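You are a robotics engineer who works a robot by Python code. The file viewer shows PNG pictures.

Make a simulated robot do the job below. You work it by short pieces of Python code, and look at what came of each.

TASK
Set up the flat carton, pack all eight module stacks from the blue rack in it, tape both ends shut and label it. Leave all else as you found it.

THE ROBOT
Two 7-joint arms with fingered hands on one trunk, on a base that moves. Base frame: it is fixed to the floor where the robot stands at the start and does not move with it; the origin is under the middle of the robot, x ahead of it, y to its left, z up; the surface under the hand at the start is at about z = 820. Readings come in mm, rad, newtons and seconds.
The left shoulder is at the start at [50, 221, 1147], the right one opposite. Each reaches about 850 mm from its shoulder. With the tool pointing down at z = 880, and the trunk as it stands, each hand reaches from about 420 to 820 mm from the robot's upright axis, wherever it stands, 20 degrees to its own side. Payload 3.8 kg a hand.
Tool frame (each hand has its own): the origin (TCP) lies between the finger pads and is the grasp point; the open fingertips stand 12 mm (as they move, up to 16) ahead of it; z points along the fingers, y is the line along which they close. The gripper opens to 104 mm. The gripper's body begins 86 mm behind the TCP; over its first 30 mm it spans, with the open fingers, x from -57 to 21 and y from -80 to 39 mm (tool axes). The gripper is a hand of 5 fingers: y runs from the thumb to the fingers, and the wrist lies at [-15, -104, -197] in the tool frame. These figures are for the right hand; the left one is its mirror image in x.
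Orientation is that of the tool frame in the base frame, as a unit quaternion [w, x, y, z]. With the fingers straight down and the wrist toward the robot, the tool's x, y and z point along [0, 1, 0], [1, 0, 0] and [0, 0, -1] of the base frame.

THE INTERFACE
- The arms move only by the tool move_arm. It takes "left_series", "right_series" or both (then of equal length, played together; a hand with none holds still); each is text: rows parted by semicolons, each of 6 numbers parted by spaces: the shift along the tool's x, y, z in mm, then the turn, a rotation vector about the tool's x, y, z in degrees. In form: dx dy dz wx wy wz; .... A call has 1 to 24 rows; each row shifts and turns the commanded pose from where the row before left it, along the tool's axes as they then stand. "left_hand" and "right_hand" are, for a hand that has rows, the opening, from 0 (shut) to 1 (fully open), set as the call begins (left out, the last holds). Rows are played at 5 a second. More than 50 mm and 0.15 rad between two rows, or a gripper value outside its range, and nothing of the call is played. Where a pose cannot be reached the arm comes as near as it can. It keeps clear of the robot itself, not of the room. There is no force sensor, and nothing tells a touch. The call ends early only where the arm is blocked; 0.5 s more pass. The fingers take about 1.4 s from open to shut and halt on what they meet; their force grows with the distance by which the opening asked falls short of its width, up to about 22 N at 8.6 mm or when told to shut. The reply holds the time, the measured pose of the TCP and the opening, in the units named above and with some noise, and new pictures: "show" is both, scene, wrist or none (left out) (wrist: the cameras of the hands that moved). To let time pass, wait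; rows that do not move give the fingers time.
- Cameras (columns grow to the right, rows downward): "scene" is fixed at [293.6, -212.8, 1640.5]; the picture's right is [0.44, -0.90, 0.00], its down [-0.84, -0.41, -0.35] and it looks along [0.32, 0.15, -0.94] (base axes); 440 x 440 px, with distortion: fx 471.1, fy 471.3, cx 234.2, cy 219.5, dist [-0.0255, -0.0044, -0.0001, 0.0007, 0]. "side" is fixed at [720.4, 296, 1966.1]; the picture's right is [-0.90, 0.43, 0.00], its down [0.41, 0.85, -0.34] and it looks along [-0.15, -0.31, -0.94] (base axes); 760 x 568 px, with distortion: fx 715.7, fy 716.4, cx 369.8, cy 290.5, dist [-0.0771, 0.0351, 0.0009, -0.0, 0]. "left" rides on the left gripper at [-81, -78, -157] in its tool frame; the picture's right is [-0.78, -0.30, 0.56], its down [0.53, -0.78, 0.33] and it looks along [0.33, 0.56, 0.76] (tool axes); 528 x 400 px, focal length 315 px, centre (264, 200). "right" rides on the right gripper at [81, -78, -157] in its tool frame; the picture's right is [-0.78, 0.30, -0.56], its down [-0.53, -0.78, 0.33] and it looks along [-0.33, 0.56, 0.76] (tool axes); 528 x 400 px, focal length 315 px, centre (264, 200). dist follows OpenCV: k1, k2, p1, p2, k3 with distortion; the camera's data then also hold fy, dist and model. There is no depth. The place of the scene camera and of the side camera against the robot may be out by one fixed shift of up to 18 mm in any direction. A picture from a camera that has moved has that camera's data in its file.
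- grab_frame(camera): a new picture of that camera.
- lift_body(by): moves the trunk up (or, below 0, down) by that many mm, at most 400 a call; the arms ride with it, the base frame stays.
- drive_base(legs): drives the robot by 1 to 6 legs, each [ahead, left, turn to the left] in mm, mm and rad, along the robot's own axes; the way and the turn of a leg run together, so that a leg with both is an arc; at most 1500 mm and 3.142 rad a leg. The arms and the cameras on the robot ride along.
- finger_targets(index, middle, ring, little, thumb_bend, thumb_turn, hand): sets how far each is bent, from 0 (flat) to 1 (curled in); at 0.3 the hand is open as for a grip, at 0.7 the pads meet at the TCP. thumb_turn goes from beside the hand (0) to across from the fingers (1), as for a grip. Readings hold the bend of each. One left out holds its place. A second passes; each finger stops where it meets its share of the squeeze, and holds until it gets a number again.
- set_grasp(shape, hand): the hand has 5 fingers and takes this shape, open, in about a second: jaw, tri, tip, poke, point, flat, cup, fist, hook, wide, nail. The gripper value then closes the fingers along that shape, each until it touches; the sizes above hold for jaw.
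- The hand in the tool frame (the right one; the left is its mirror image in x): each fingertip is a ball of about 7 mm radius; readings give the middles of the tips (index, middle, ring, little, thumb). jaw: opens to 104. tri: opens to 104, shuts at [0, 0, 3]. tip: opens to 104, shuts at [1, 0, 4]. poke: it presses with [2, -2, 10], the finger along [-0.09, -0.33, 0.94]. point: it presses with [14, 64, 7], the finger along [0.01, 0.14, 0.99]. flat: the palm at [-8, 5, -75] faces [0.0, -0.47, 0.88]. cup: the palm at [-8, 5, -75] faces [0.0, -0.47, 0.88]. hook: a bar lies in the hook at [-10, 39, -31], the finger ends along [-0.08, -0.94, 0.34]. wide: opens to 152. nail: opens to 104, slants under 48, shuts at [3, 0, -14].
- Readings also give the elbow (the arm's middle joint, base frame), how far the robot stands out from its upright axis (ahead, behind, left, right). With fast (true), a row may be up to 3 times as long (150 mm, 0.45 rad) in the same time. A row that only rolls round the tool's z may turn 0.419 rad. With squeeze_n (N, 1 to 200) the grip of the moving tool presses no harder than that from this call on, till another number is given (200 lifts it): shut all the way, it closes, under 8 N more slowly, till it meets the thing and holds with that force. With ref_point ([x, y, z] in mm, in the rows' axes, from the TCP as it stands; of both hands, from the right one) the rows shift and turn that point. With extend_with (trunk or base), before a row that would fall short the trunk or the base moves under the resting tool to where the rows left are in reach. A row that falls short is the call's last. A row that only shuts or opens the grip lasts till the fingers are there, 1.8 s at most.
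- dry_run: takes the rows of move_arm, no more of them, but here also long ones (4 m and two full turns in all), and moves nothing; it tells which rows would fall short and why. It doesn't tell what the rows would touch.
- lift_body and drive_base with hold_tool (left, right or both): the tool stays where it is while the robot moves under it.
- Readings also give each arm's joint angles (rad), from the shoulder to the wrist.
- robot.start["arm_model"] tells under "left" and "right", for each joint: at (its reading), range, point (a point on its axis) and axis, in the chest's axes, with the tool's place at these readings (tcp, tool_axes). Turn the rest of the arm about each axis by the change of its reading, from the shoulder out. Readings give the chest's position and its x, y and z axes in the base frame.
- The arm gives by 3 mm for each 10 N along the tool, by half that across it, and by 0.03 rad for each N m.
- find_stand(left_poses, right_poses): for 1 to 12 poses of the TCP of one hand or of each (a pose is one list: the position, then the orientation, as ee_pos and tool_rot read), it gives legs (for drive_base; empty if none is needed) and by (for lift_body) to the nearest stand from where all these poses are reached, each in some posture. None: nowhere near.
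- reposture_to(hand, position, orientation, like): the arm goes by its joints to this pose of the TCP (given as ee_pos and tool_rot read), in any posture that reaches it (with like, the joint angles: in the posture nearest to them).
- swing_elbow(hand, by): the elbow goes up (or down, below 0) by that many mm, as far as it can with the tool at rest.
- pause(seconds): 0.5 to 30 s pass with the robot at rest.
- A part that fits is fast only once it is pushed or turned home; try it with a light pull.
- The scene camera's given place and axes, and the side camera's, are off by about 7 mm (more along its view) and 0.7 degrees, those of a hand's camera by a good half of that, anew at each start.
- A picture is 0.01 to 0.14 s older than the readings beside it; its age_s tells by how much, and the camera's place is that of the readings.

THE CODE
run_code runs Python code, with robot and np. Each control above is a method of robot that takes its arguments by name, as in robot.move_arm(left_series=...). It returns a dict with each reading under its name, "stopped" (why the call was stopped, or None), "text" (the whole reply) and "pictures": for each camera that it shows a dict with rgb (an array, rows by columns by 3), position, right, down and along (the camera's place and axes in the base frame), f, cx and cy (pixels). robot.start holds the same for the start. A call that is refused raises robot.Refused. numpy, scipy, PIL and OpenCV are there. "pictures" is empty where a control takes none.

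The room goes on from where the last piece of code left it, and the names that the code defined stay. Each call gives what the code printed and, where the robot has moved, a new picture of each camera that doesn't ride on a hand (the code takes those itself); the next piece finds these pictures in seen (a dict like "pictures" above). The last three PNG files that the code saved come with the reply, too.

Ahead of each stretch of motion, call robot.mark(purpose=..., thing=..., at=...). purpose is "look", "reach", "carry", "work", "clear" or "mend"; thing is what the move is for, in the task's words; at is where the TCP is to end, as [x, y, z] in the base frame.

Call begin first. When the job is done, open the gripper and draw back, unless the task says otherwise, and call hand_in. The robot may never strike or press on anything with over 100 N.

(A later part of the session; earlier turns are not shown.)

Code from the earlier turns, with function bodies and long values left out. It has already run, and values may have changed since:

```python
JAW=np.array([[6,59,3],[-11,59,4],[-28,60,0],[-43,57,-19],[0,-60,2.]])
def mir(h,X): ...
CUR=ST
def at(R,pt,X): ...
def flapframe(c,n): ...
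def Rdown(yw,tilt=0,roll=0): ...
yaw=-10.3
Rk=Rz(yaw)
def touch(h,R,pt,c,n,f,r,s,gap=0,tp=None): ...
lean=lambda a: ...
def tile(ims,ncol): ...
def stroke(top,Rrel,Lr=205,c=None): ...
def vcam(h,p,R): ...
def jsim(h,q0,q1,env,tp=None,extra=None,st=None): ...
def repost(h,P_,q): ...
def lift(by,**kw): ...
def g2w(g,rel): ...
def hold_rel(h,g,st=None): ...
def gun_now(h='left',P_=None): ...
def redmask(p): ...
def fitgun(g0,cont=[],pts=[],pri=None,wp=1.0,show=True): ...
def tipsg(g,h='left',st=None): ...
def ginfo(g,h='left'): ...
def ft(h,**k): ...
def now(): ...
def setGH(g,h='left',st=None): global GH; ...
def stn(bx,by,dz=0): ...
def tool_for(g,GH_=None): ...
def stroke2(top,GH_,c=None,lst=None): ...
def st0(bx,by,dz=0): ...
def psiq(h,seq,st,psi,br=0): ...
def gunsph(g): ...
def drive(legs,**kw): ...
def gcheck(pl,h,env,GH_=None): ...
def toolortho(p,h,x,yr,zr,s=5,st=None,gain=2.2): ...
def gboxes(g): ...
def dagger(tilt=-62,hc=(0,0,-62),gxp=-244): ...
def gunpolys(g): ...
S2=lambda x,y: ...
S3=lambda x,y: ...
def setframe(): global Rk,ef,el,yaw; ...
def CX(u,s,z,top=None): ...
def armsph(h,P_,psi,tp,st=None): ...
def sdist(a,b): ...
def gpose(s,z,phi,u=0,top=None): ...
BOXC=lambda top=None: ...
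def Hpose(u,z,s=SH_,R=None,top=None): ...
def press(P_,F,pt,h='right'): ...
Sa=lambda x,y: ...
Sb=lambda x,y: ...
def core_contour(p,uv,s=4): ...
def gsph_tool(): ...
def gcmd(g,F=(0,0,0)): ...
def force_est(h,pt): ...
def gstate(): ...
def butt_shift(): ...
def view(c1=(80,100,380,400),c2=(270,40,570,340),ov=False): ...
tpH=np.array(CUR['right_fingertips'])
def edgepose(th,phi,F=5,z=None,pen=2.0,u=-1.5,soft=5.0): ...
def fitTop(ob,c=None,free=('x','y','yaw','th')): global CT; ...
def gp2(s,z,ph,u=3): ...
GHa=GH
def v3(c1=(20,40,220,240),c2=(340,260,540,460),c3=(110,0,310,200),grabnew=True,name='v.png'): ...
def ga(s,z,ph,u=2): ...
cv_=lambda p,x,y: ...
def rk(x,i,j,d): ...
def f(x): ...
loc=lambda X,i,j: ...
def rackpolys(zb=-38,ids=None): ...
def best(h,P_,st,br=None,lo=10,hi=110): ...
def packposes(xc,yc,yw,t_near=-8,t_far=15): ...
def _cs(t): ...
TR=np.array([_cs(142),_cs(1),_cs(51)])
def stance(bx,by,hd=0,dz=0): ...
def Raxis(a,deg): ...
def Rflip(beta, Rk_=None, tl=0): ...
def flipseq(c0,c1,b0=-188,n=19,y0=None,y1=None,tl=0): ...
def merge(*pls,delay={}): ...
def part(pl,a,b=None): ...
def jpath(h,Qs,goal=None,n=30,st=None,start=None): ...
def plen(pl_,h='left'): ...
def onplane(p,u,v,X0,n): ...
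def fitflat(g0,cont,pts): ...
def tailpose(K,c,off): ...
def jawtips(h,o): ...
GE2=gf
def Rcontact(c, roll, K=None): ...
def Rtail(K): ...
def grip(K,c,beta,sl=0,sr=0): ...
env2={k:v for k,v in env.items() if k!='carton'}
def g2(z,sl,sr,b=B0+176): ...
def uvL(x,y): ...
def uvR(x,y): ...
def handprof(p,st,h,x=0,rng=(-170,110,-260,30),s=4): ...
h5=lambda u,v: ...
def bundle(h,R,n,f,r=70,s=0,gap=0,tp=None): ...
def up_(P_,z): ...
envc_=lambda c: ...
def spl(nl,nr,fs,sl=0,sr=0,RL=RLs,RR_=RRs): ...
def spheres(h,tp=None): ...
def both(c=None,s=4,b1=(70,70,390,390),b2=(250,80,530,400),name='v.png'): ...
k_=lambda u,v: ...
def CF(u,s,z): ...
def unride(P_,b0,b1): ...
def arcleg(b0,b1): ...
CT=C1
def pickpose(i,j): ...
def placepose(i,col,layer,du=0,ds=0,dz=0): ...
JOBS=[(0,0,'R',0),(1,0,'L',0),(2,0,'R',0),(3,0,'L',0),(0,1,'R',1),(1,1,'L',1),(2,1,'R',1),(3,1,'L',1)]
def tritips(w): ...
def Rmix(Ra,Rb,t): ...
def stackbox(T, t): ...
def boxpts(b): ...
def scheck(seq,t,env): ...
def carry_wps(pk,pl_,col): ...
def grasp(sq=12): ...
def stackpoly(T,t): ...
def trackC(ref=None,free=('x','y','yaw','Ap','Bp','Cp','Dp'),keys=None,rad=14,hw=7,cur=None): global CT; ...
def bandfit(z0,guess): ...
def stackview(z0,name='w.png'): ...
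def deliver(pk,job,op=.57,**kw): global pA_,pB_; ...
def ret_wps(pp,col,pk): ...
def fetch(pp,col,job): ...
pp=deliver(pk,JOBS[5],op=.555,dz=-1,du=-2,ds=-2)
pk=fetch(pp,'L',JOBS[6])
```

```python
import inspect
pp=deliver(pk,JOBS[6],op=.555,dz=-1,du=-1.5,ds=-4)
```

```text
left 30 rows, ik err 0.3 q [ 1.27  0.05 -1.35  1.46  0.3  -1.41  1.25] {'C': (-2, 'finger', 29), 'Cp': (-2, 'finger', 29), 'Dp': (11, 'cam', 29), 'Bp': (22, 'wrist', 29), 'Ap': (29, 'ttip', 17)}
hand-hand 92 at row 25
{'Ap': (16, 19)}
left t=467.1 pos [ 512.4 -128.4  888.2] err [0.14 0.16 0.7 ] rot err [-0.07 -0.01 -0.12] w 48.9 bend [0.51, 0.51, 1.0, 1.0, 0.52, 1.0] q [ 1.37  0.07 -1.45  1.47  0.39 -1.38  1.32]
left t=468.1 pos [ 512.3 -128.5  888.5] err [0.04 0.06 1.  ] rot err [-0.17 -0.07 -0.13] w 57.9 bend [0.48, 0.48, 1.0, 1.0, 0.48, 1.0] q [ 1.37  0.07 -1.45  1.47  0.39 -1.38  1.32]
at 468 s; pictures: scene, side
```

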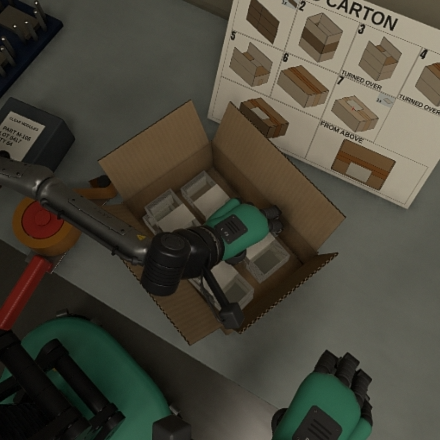

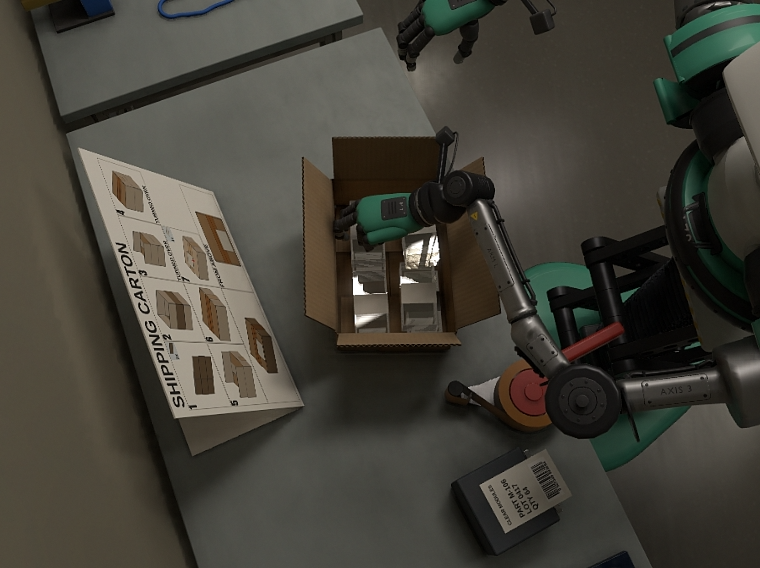

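View /workdir/runs/start0/x.png

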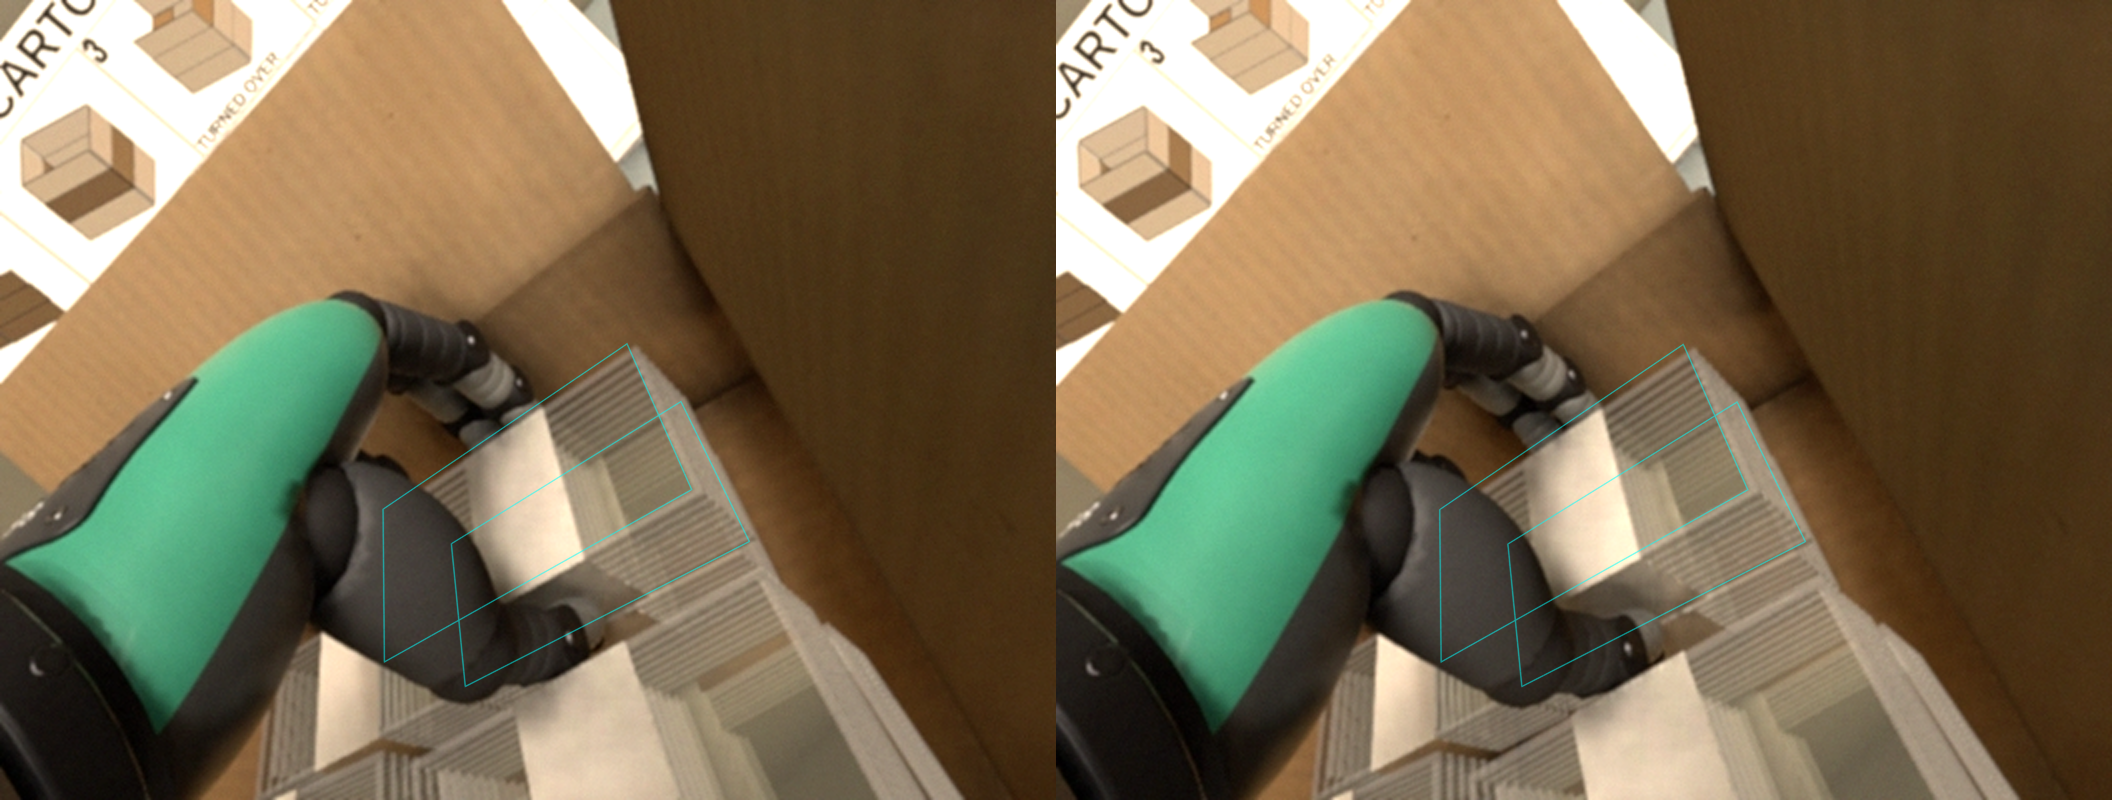

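```python
pk=fetch(pp,'R',JOBS[7])
```

```text
left 27 rows, ik err 0.3 q [ 1.05  1.27 -0.93  0.71  1.89 -0.66 -0.6 ] {'Cp': (0, 'finger', 0), 'Dp': (21, 'cam', 0), 'Bp': (33, 'wrist', 0), 'Ap': (19, 'ttip', 8)}
hand-hand 92 at row 2
left t=476.3 pos [754.4 695.1 870.8] err [-0.3   1.43 -0.81] rot err [-0.14  0.31  0.1 ] w 50.7 bend [0.51, 0.51, 0.98, 0.99, 0.51, 1.0] q [ 1.09  1.27 -0.99  0.7   1.92 -0.65 -0.6 ]
[[-10.0, 33.0, 4.0], [9.0, 32.0, 3.0], [25.0, -7.0, -60.0], [36.0, -8.0, -67.0], [0.0, -34.0, 3.0]] None
21 corners fit rms 0.18 t [499.09 -68.39 872.  ] th 88.2 {'x': -0.0, 'y': -0.0, 'yaw': 0.0, 'Ap': -0.0, 'Bp': -0.0, 'Cp': 0.0, 'Dp': 0.0}
yaw -23.4 [499.09 -68.39 872.  ] {'Am': 90, 'Dm': 90, 'Bm': 90, 'Cm': 90, 'Bp': np.float64(-37.7332711668553), 'Cp': np.float64(-27.038460813573565), 'Ap': np.float64(-26.136213256214727), 'Dp': np.float64(-18.00488543770179)} 88.2
at 476 s; pictures: scene, side, v.png
```

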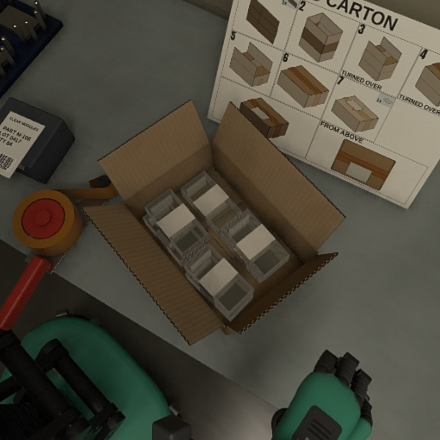

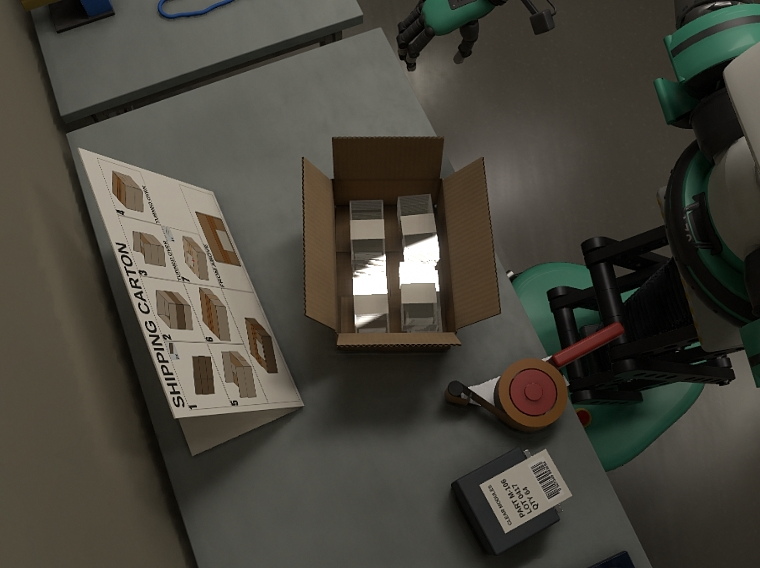

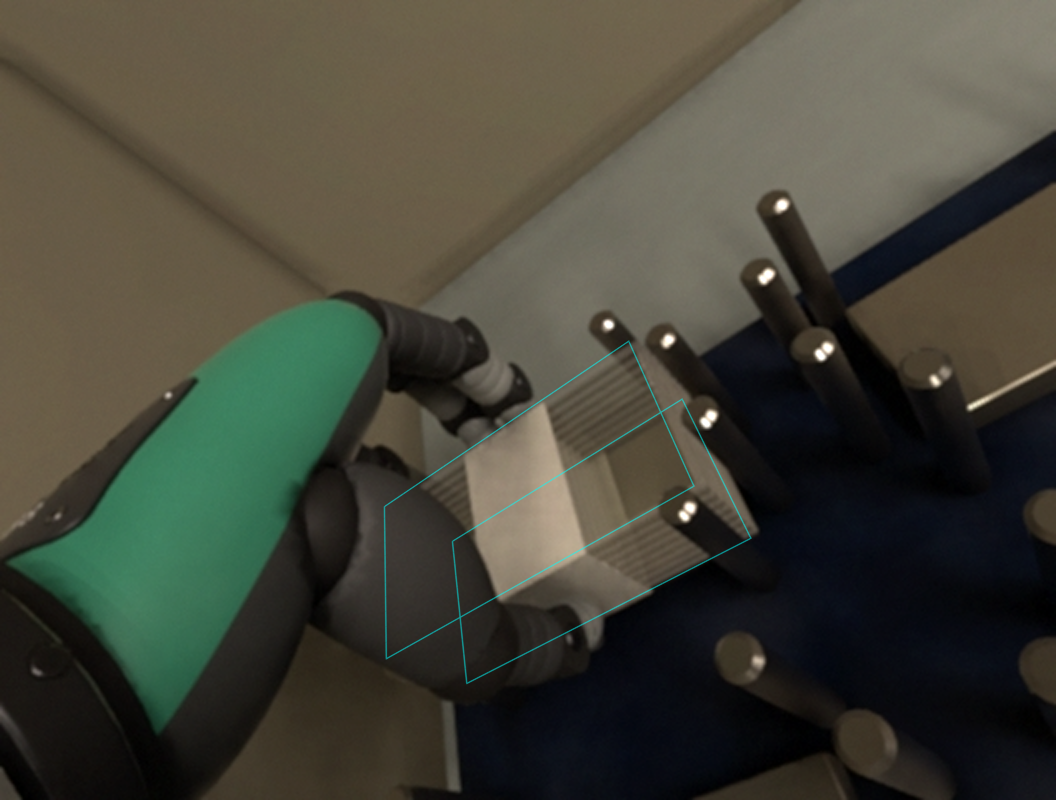

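View /workdir/runs/start0/w.png

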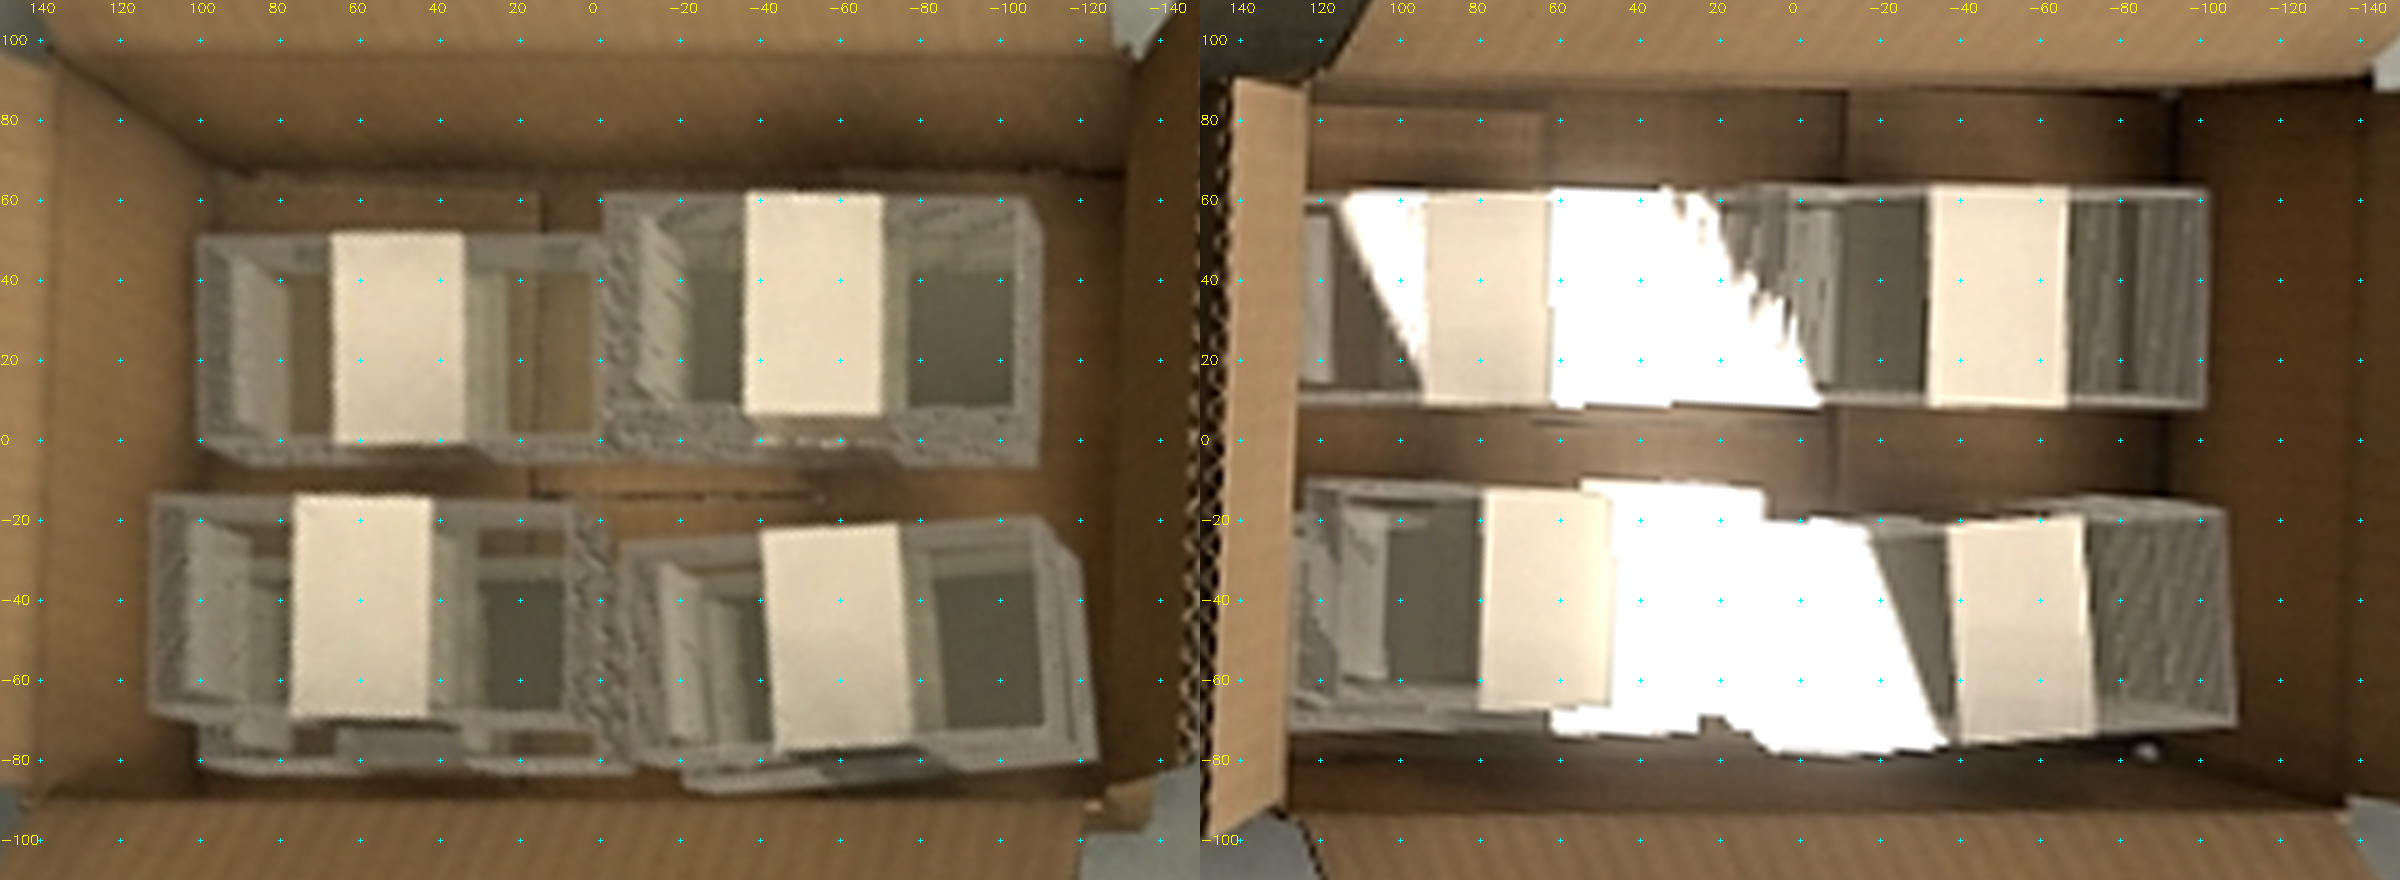

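View /workdir/runs/start0/v.png

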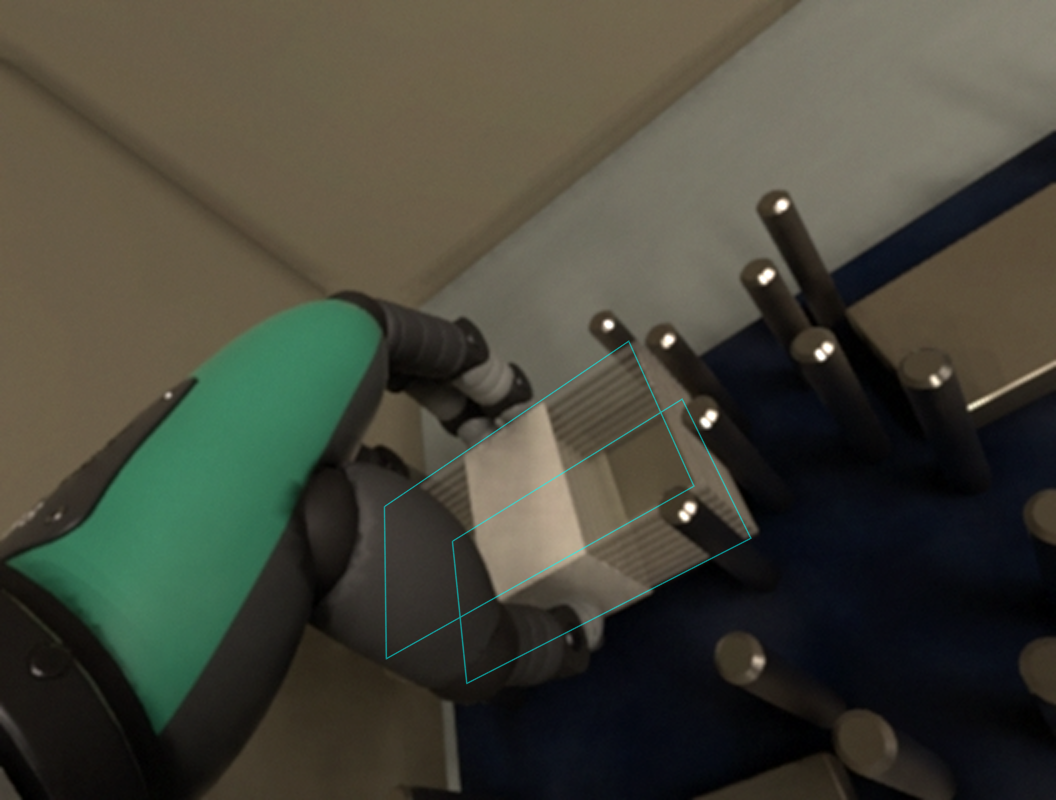

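```python
pp=deliver(pk,JOBS[7],op=.555,dz=-1,du=-0.5,ds=-3)
```

```text
left 28 rows, ik err 0.2 q [ 1.3   0.41 -1.37  1.74  0.41 -1.33  1.24] {'C': (-3, 'finger', 27), 'Cp': (-3, 'finger', 27), 'Bp': (22, 'wrist', 27), 'A': (23, 'finger', 27), 'Ap': (21, 'finger', 27)}
hand-hand 171 at row 20
{'C': (24, 23), 'A': (11, 24), 'Ap': (12, 25)}
left t=483.0 pos [559.4 -25.4 889.2] err [ 1.31 -0.1   1.7 ] rot err [-0.14  0.26  0.27] w 49.2 bend [0.51, 0.51, 1.0, 1.0, 0.51, 1.0] q [ 1.32  0.41 -1.37  1.74  0.42 -1.33  1.24]
left t=484.1 pos [559.6 -25.5 888.7] err [ 1.51 -0.2   1.2 ] rot err [-0.17  0.1   0.27] w 58.5 bend [0.48, 0.48, 1.0, 1.0, 0.47, 1.0] q [ 1.31  0.41 -1.37  1.74  0.42 -1.33  1.25]
at 484 s; pictures: scene, side
```

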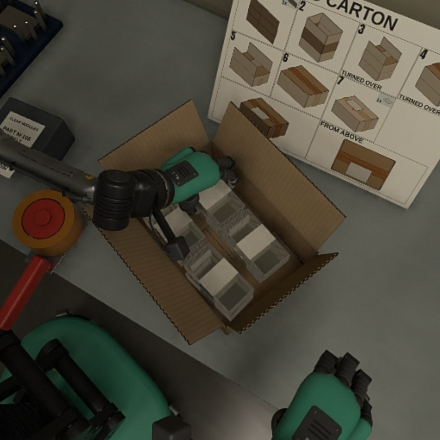

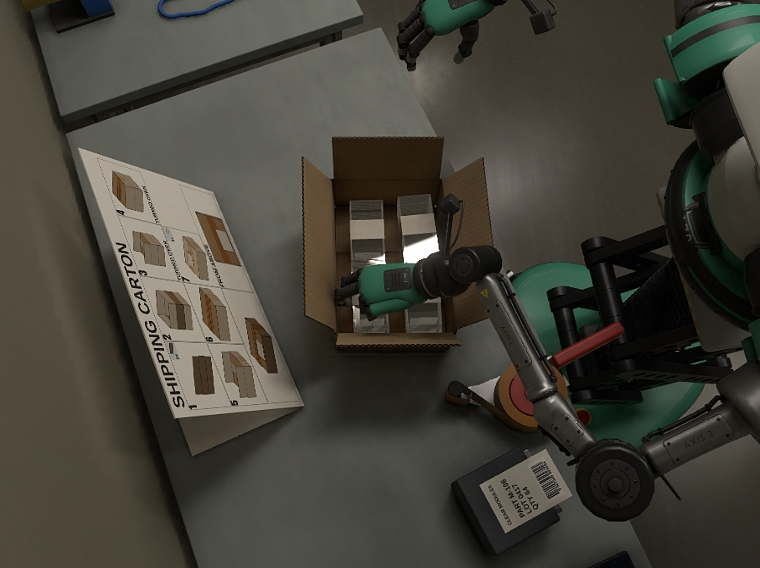

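View /workdir/runs/start0/x.png

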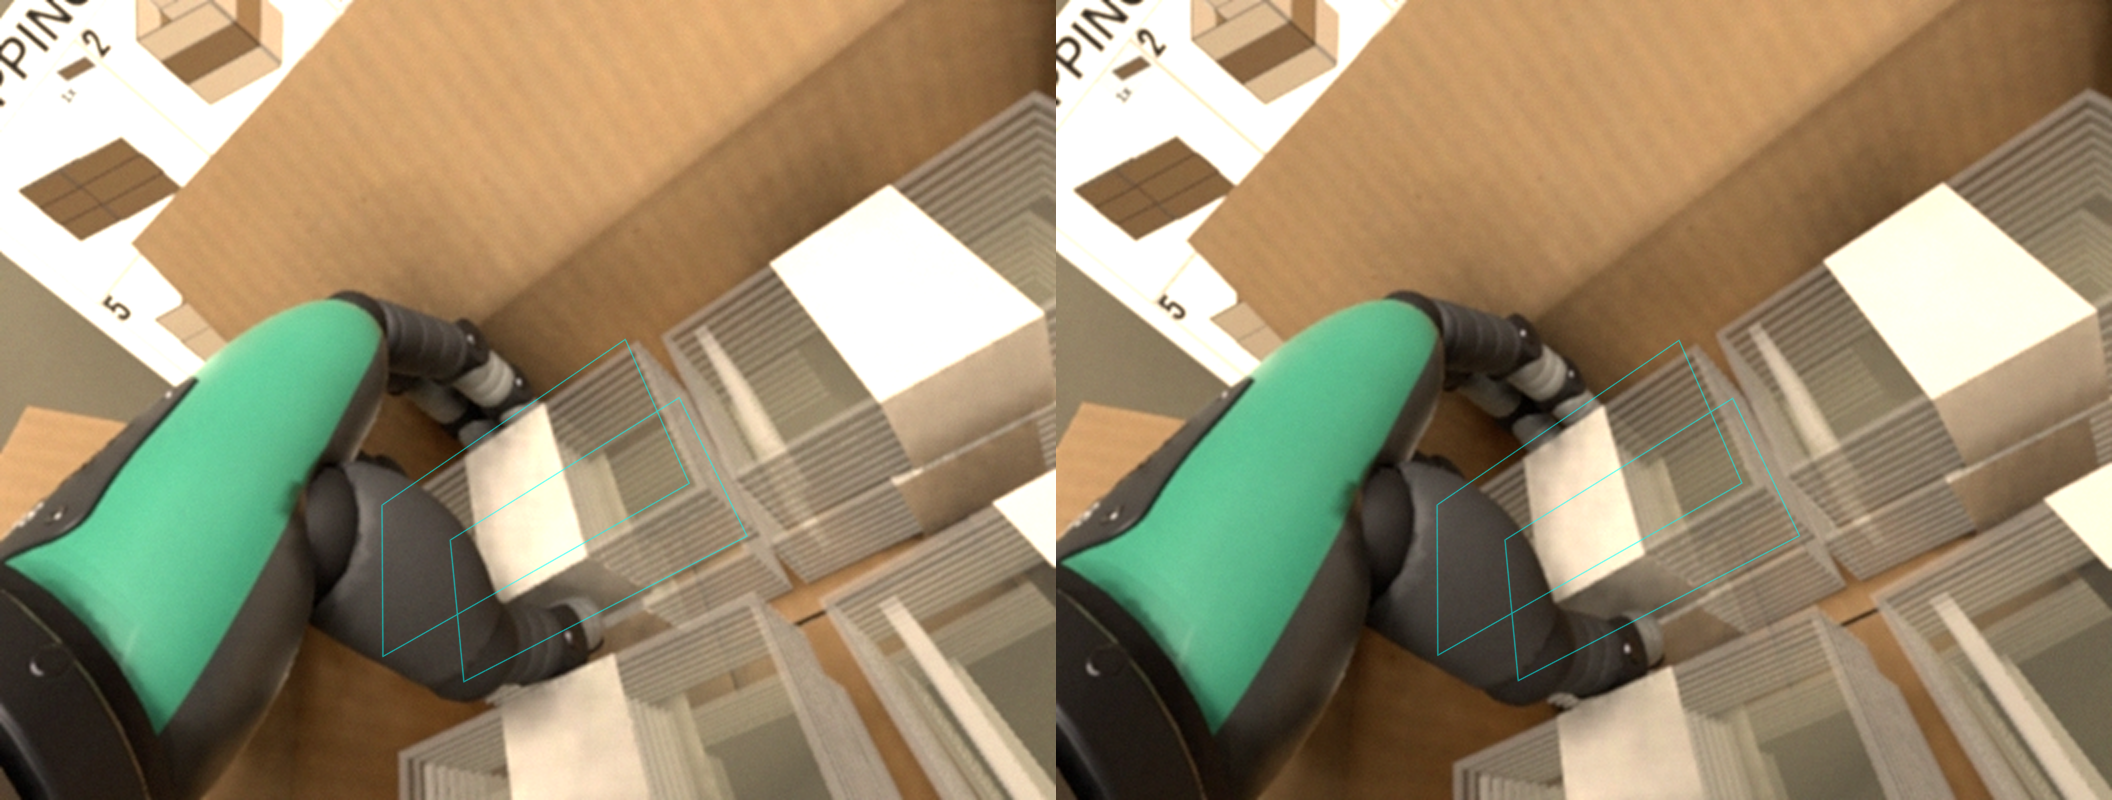

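```python
import os
import linecache
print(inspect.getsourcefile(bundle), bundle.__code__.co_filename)
ks=[k for k in linecache.cache if not k.startswith('/usr') and 'site-packages' not in k]; print(len(ks),ks[:5],ks[-5:])
print(sorted(os.listdir('/workdir/runs/start0'))[:60])
```

```text
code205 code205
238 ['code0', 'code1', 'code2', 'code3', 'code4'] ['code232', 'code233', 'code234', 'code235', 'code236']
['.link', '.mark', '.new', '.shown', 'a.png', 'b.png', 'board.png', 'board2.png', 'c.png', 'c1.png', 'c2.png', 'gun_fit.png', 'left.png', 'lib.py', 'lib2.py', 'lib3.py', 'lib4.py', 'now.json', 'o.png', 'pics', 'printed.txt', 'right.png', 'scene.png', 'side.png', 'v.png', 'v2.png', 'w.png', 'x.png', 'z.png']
at 484 s; pictures: none, as the robot has not moved
```

```python
import re
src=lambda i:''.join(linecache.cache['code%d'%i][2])
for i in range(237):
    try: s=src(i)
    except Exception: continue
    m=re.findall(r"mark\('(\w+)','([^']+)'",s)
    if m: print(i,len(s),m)
t=open('/workdir/runs/start0/lib.py').read(); print(t)
```

```text
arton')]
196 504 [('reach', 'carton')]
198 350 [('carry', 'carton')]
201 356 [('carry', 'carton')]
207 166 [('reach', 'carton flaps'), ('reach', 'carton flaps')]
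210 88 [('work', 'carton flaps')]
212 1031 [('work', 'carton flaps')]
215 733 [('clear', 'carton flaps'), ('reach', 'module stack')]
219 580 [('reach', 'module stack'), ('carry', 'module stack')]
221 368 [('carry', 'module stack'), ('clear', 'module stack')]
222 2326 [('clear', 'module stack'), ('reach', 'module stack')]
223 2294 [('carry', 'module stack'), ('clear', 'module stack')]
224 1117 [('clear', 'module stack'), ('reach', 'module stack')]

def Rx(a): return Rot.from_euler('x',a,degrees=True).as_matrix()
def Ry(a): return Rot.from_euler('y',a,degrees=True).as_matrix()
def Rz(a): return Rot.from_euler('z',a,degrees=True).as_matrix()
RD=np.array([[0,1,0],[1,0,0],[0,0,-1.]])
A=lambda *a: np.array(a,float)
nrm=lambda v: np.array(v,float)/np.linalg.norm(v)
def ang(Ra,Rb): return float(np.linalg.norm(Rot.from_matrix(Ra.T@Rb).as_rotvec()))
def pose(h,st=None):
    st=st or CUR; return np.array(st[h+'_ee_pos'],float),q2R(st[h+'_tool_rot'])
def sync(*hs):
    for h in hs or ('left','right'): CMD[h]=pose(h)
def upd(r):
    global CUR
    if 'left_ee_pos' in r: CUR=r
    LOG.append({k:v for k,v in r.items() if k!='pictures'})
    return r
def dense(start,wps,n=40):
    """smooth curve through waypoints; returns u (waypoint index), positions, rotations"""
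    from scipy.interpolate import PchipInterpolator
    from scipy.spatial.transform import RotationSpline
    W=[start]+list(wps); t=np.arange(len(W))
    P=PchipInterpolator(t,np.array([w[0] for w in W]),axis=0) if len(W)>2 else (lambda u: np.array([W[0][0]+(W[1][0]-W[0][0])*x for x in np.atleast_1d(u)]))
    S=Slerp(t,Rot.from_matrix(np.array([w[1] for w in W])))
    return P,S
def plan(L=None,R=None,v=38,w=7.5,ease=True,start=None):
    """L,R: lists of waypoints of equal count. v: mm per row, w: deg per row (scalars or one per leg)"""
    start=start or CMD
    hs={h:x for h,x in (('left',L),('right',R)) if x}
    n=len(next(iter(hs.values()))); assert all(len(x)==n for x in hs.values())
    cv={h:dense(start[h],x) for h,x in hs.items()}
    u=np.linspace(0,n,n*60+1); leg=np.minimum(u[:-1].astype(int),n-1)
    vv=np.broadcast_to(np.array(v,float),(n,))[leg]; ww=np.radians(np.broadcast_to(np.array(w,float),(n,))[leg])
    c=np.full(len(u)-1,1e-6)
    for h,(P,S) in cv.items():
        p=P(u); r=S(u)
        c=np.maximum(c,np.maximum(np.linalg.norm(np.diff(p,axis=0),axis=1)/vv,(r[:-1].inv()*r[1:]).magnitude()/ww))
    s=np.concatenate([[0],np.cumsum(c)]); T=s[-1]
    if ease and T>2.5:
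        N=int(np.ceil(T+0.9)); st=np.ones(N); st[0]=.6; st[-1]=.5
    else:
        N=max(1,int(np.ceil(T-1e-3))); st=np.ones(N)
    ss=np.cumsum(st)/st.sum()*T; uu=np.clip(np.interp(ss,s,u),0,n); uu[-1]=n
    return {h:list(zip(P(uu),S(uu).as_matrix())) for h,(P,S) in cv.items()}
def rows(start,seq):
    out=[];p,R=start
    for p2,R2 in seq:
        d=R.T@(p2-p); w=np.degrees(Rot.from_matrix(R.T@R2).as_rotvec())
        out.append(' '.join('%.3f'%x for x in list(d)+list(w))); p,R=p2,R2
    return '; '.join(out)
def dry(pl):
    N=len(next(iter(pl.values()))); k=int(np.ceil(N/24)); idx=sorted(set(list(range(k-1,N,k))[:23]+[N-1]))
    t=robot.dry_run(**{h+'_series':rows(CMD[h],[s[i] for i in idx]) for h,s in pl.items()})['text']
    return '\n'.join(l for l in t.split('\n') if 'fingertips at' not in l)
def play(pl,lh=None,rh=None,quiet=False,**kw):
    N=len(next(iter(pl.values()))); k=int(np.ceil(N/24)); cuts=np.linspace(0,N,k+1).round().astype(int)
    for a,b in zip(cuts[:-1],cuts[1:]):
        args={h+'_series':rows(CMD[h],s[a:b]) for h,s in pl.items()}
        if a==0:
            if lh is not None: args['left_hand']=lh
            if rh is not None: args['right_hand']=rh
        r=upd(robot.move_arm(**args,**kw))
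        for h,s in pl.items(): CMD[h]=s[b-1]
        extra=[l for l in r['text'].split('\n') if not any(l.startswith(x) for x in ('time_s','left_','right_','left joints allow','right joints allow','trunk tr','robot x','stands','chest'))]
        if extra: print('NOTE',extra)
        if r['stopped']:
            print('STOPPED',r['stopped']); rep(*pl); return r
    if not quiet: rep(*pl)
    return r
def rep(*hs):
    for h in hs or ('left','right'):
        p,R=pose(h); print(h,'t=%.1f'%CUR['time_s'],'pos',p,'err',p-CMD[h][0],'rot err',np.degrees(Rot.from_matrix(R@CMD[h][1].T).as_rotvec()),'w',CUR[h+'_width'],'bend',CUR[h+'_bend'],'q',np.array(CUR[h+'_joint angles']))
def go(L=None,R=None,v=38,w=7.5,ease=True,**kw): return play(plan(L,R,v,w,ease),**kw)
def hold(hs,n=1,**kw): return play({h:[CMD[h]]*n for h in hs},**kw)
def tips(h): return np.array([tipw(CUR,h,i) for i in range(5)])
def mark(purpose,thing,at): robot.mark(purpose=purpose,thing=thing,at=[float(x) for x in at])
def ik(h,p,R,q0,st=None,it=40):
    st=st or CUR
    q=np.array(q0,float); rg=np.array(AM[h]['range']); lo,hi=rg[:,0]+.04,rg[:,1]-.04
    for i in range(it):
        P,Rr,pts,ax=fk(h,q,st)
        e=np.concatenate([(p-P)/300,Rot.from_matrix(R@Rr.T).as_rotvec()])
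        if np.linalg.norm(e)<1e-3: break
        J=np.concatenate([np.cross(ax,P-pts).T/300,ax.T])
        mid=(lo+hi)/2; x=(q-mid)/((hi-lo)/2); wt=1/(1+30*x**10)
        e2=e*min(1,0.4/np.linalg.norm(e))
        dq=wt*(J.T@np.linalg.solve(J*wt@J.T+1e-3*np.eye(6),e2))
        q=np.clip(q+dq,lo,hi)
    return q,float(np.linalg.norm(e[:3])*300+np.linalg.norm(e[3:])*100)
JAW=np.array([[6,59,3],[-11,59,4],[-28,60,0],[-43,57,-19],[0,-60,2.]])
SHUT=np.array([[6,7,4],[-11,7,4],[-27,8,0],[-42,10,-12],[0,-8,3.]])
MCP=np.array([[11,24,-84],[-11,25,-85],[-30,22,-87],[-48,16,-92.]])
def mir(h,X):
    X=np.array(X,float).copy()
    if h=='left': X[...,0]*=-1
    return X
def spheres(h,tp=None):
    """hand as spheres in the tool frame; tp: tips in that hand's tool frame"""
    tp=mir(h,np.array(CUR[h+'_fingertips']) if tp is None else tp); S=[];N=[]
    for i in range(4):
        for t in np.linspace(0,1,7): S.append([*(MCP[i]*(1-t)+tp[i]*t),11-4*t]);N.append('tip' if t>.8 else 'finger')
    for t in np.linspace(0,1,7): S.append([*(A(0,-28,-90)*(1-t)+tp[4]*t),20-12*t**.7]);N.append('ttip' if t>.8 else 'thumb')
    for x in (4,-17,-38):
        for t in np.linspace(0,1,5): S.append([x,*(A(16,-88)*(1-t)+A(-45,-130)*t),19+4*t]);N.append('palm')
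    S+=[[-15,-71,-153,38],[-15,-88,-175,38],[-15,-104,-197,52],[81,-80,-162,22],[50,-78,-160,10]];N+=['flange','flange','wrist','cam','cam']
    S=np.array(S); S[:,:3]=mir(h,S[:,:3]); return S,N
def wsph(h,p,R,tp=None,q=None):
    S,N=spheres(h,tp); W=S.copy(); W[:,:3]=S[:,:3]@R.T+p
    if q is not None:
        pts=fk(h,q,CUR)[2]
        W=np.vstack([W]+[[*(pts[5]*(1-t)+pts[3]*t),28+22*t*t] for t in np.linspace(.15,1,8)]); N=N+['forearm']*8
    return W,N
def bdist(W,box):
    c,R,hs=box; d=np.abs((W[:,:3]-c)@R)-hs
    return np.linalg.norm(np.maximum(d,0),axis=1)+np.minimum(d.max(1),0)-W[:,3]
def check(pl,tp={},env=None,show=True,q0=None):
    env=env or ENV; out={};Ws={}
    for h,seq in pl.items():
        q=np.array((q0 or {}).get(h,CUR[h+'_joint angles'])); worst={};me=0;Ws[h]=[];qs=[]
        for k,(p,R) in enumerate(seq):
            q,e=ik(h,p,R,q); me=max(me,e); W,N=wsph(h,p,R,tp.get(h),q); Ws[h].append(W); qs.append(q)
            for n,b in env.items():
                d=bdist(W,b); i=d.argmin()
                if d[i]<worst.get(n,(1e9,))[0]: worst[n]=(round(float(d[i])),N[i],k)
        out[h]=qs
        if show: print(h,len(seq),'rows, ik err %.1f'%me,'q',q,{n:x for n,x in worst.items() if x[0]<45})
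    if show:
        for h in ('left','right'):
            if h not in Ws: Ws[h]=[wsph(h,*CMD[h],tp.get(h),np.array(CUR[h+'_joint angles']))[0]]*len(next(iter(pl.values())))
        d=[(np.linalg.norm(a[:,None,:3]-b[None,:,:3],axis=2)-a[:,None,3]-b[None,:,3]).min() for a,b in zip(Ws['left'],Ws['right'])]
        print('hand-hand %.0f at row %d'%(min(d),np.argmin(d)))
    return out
at 484 s; pictures: none, as the robot has not moved
```

View /workdir/runs/start0/board2.png

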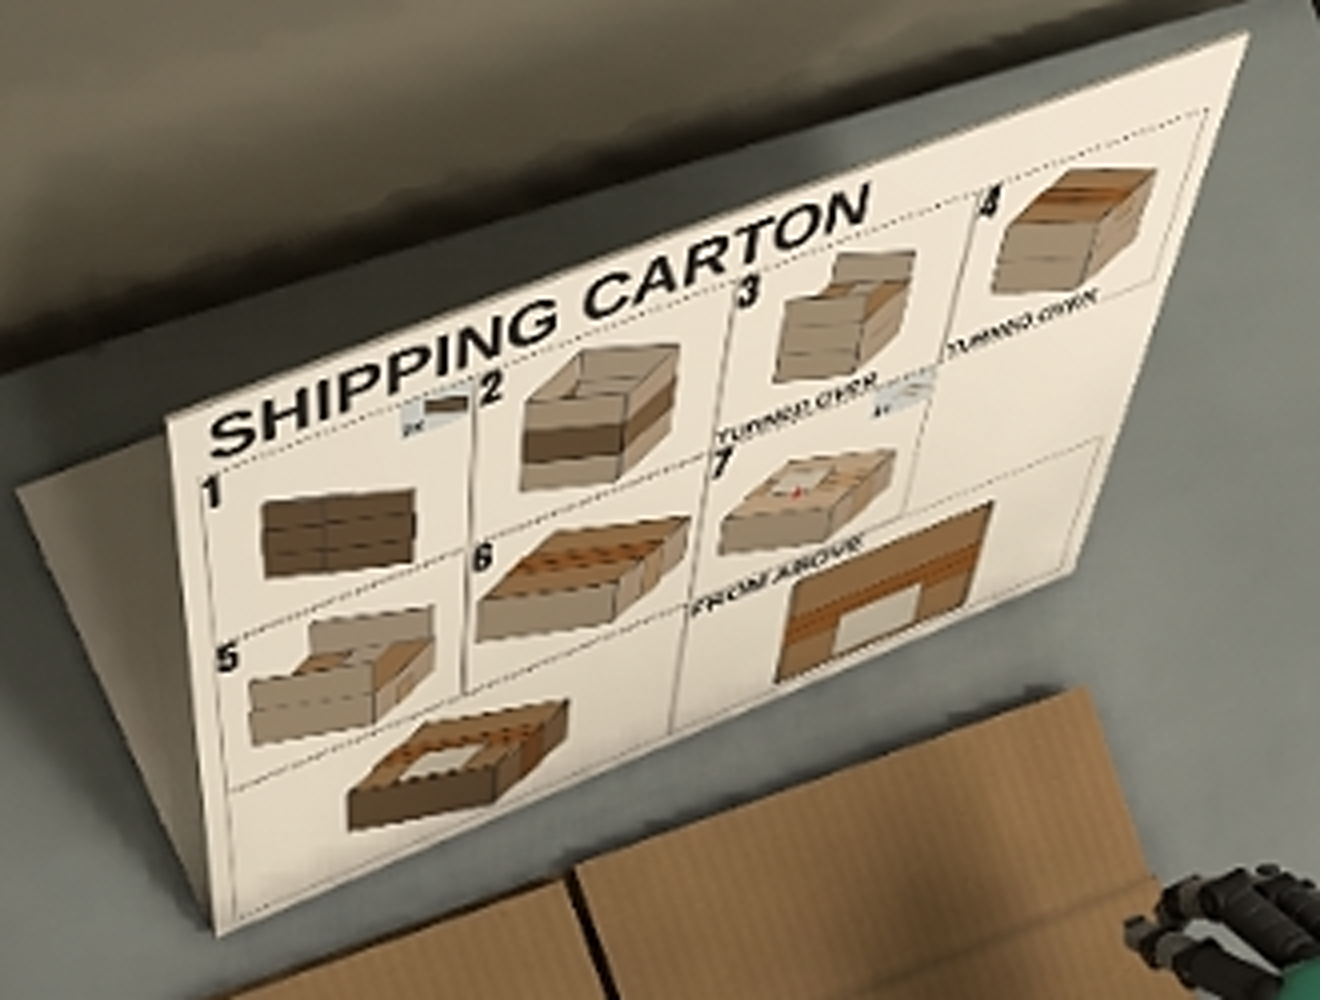

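```python
print(tpH,TR,CUR['chest position'],CUR['right_bend'])
for n in ('Ap','Dp','Bp','Cp'): print(n,[np.round(Rk.T@(x-CX(0,0,0)*(k==0)),2) for k,x in enumerate(flapframe(CT,n))])
for k,v in env2.items(): print(k,v[0].round(),v[2])
```

```text
[[  3.4  66.   -1.1]
 [-11.   66.    3. ]
 [-25.2  64.9  -1. ]
 [-48.4  58.  -20.3]
 [ 29.2  50.6 -32.1]] [[  48.3  1043.1    16.33]
 [  10.4  1152.1     8.11]
 [ -20.3  1255.9     2.58]] [28.2, 167.8, 1151.4] [0.46, 0.46, 0.46, 0.45, 0.46, 1.0]
Ap [array([  0.05, 131.2 ,  -6.  ]), array([ 1.  , -0.03,  0.  ]), array([0., 0., 1.]), array([-0.03, -1.  ,  0.  ])]
Dp [array([  -0.05, -131.2 ,   -6.  ]), array([ 1.  , -0.03,  0.  ]), array([0., 0., 1.]), array([ 0.03,  1.  , -0.  ])]
Bp [array([-91.16,   2.82,  -3.  ]), array([0., 1., 0.]), array([0., 0., 1.]), array([1., 0., 0.])]
Cp [array([91.16, -2.82, -3.  ]), array([-0.,  1.,  0.]), array([0., 0., 1.]), array([-1., -0.,  0.])]
table [655. 125. 800.] [333. 690.  20.]
disp [500. 344. 860.] [72.  58.5 38.5]
board [ 791. -140.  967.] [162. 214.   3.]
rack [592. 627. 858.] [212. 152.  38.]
ghandle [266. 192. 846.] [65. 10. 15.]
groll [392. 215. 848.] [54. 54. 27.]
gfront [472. 168. 848.] [38. 28. 26.]
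gplate [348. 202. 822.] [32. 27.  2.]
at 484 s; pictures: none, as the robot has not moved
```

```python
tpR=np.array([[3.4,66,-1.1],[-11,66,3],[-25.2,64.9,-1],[-48.4,58,-20.3],[50,40,-50]]); tpL=mir('left',JAW)
cc=lambda X:(np.atleast_2d(X)-CX(0,0,0))@Rk
def tipsat(P_,tp): return cc(tp@P_[1].T+P_[0])
def foldposes():
    o={}
    RD_=lambda t:Rdown(yaw+84,t)
    o['D']=[touch('right',RD_(t),tpR[1],CT,'Dp',f,r,-36,g,tpR) for f,t,r,g in ((-18,38,66,14),(-18,38,66,0),(10,38,66,0),(38,36,66,0),(65,34,66,0),(92,32,66,0))]
    o['A']=[touch('left',Rdown(yaw-90,t),tpL[4],CT,'Ap',f,r,31,g,tpL) for f,t,r,g in ((-26,28,68,12),(-26,28,68,0),(4,26,68,0),(34,20,68,0),(63,10,68,0),(91,0,71,0))]
    RB=lambda t:Rdown(yaw+38,t)
    o['B']=[touch('right',RB(t),tpR[2],CT,'Bp',f,r,-2,g,tpR) for f,t,r,g in ((-38,48,72,14),(-38,48,72,0),(-6,46,72,0),(26,44,72,0),(58,43,73,0),(90,42,74,0))]
    o['C']=[touch('left',lean(a)@Rdown(yaw-90,0),tpL[0],CT,'Cp',f,r,72,g,tpL) for f,a,r,g in ((-27,-6,70,12),(-27,-6,70,0),(2,-3,70,0),(31,0,68,0),(60,2,66,0),(90,3,64,0))]
    return o
FP=foldposes()
for k,h,tp in (('D','right',tpR),('A','left',tpL),('B','right',tpR),('C','left',tpL)):
    print(k)
    for w in FP[k]: print('  ',tipsat(w,tp).round().astype(int).tolist())
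GHd=dagger(hc=(0,-1,-61)); PICK=tool_for(GE2,GHd); print(PICK[0])
KL=[FP['A'][0],FP['A'][-1],FP['C'][0],FP['C'][-1]]
KG=[tool_for(gpose(*a),GHa) for a in ((-160,-45,100),(-114,-46,107),(-120,5,95),(20,4,86),(120,4,70),(156,-5,41),(128,-20,38),(145,-58,60))]
RH=Rdown(yaw+38,42); HOLD=at(RH,tpR[1],CX(0,15,5))
KR=[FP['D'][0],FP['D'][-1],FP['B'][0],FP['B'][-1],HOLD]
import warnings; warnings.simplefilter('ignore')
res=[]
for dz in (0,-50,-100):
  for hd in (-24,-18,-12,-6):
    for bx in (-160,-120,-80,-40):
      for by in (-40,0,40,80,120):
        st=stance(bx,by,hd,dz)
        m=[min(best('left',p,st,0) for p in KL),best('left',PICK,st,0),min(best('left',p,st,0) for p in KG),min(best('right',p,st,0) for p in KR),min(best('right',p,st,1) for p in KR)]
        res.append((min(m[:4]),dz,hd,bx,by,np.round(m,2)))
res.sort(key=lambda x:-x[0])
for r_ in res[:25]: print(r_[1:])
print([r_[1:] for r_ in res if r_[1]==0][:8])
```

```text
D
   [[-52, -173, 53], [-37, -172, 50], [-24, -177, 52], [-2, -197, 63], [-104, -219, 75]]
   [[-52, -160, 57], [-37, -159, 54], [-23, -164, 57], [-2, -183, 67], [-103, -205, 80]]
   [[-51, -128, 64], [-36, -127, 61], [-22, -132, 63], [-1, -152, 74], [-102, -174, 86]]
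   [[-50, -97, 55], [-35, -96, 51], [-21, -101, 54], [0, -120, 66], [-101, -142, 79]]
   [[-49, -75, 33], [-34, -74, 30], [-20, -79, 33], [1, -97, 45], [-100, -119, 59]]
   [[-48, -64, 4], [-34, -64, 0], [-20, -68, 3], [1, -87, 16], [-100, -107, 32]]
A
   [[27, 84, 96], [44, 83, 95], [61, 84, 99], [76, 96, 114], [33, 189, 41]]
   [[26, 70, 103], [43, 69, 102], [60, 70, 106], [75, 82, 121], [32, 175, 48]]
   [[25, 27, 114], [42, 27, 113], [59, 28, 117], [74, 39, 133], [31, 135, 62]]
   [[24, -12, 95], [41, -13, 94], [58, -12, 98], [73, -3, 115], [30, 100, 56]]
   [[23, -43, 53], [40, -44, 52], [57, -44, 56], [72, -38, 74], [29, 74, 33]]
   [[23, -60, 1], [40, -60, 0], [57, -61, 4], [72, -58, 23], [29, 59, 2]]
B
   [[-176, 24, 36], [-165, 14, 34], [-159, 1, 35], [-160, -29, 43], [-247, 27, 50]]
   [[-164, 24, 46], [-153, 14, 43], [-147, 1, 45], [-148, -29, 52], [-235, 27, 59]]
   [[-125, 24, 68], [-114, 14, 66], [-108, 1, 68], [-108, -29, 76], [-196, 28, 84]]
   [[-85, 24, 66], [-73, 14, 63], [-68, 1, 66], [-68, -29, 75], [-155, 28, 84]]
   [[-51, 24, 44], [-40, 14, 41], [-34, 1, 43], [-34, -29, 53], [-121, 28, 62]]
   [[-34, 24, 9], [-23, 14, 6], [-17, 1, 8], [-17, -29, 18], [-104, 28, 28]]
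C
   [[152, 69, 45], [169, 69, 42], [186, 68, 44], [203, 71, 61], [158, 188, 45]]
   [[138, 69, 52], [155, 69, 49], [172, 68, 51], [189, 71, 68], [144, 188, 52]]
   [[98, 69, 67], [115, 69, 65], [132, 68, 68], [148, 71, 87], [104, 188, 68]]
   [[64, 69, 60], [81, 69, 59], [98, 68, 63], [113, 71, 82], [70, 188, 61]]
   [[38, 69, 38], [55, 69, 37], [72, 68, 42], [87, 71, 61], [44, 188, 39]]
   [[27, 69, 6], [44, 69, 6], [61, 68, 11], [75, 71, 30], [33, 188, 7]]
[256.61 245.85 815.98]
(-100, -24, -40, -40, array([-0.61, -0.36,  0.17,  0.09, -0.04]))
(-100, -24, -40, 0, array([-0.66, -0.34,  0.21, -0.02, -0.16]))
(-50, -24, -40, -40, array([-0.7 , -0.24,  0.17,  0.17, -0.  ]))
(-100, -24, -40, 40, array([-0.73, -0.28,  0.28, -0.11, -0.23]))
(-50, -24, -40, 0, array([-0.75, -0.21,  0.22,  0.08, -0.06]))
(-100, -18, -40, -40, array([-0.81, -0.3 ,  0.25,  0.04,  0.  ]))
(0, -24, -40, -40, array([-0.81, -0.09,  0.21,  0.28,  0.11]))
(-50, -24, -40, 40, array([-0.82, -0.16,  0.29, -0.01, -0.05]))
(-100, -24, -40, 80, array([-0.83, -0.2 ,  0.35, -0.19, -0.19]))
(-100, -18, -40, 0, array([-0.87, -0.26,  0.3 , -0.07, -0.13]))
(0, -24, -40, 0, array([-0.87, -0.06,  0.26,  0.2 ,  0.09]))
(-50, -18, -40, -40, array([-0.9 , -0.18,  0.26,  0.13,  0.04]))
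(-50, -24, -40, 80, array([-0.92, -0.09,  0.37, -0.07, -0.07]))
(-100, -24, -40, 120, array([-0.95, -0.1 ,  0.38, -0.24, -0.24]))
(0, -24, -40, 40, array([-0.95, -0.02,  0.33,  0.13,  0.11]))
(-100, -18, -40, 40, array([-0.95, -0.2 ,  0.36, -0.17, -0.21]))
(-50, -18, -40, 0, array([-0.96, -0.14,  0.31,  0.03, -0.03]))
(-100, -24, -80, -40, array([-1.01, -0.23,  0.31,  0.18, -0.09]))
(-100, -12, -40, -40, array([-1.02, -0.22,  0.33, -0.  , -0.  ]))
(0, -18, -40, -40, array([-1.03, -0.03,  0.3 ,  0.24,  0.14]))
(-50, -24, -40, 120, array([-1.04,  0.  ,  0.38, -0.11, -0.11]))
(-50, -18, -40, 40, array([-1.04, -0.09,  0.38, -0.06, -0.06]))
(0, -24, -40, 80, array([-1.05,  0.05,  0.41,  0.07,  0.07]))
(-100, -18, -40, 80, array([-1.05, -0.11,  0.39, -0.25, -0.25]))
(-100, -24, -80, 0, array([-1.05, -0.21,  0.35,  0.08, -0.21]))
[(0, -24, -40, -40, array([-0.81, -0.09,  0.21,  0.28,  0.11])), (0, -24, -40, 0, array([-0.87, -0.06,  0.26,  0.2 ,  0.09])), (0, -24, -40, 40, array([-0.95, -0.02,  0.33,  0.13,  0.11])), (0, -18, -40, -40, array([-1.03, -0.03,  0.3 ,  0.24,  0.14])), (0, -24, -40, 80, array([-1.05,  0.05,  0.41,  0.07,  0.07])), (0, -18, -40, 0, array([-1.09,  0.  ,  0.35,  0.15,  0.11])), (0, -24, -40, 120, array([-1.17,  0.14,  0.37,  0.04,  0.04])), (0, -18, -40, 40, array([-1.17,  0.05,  0.42,  0.08,  0.08]))]
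at 484 s; pictures: none, as the robot has not moved
```

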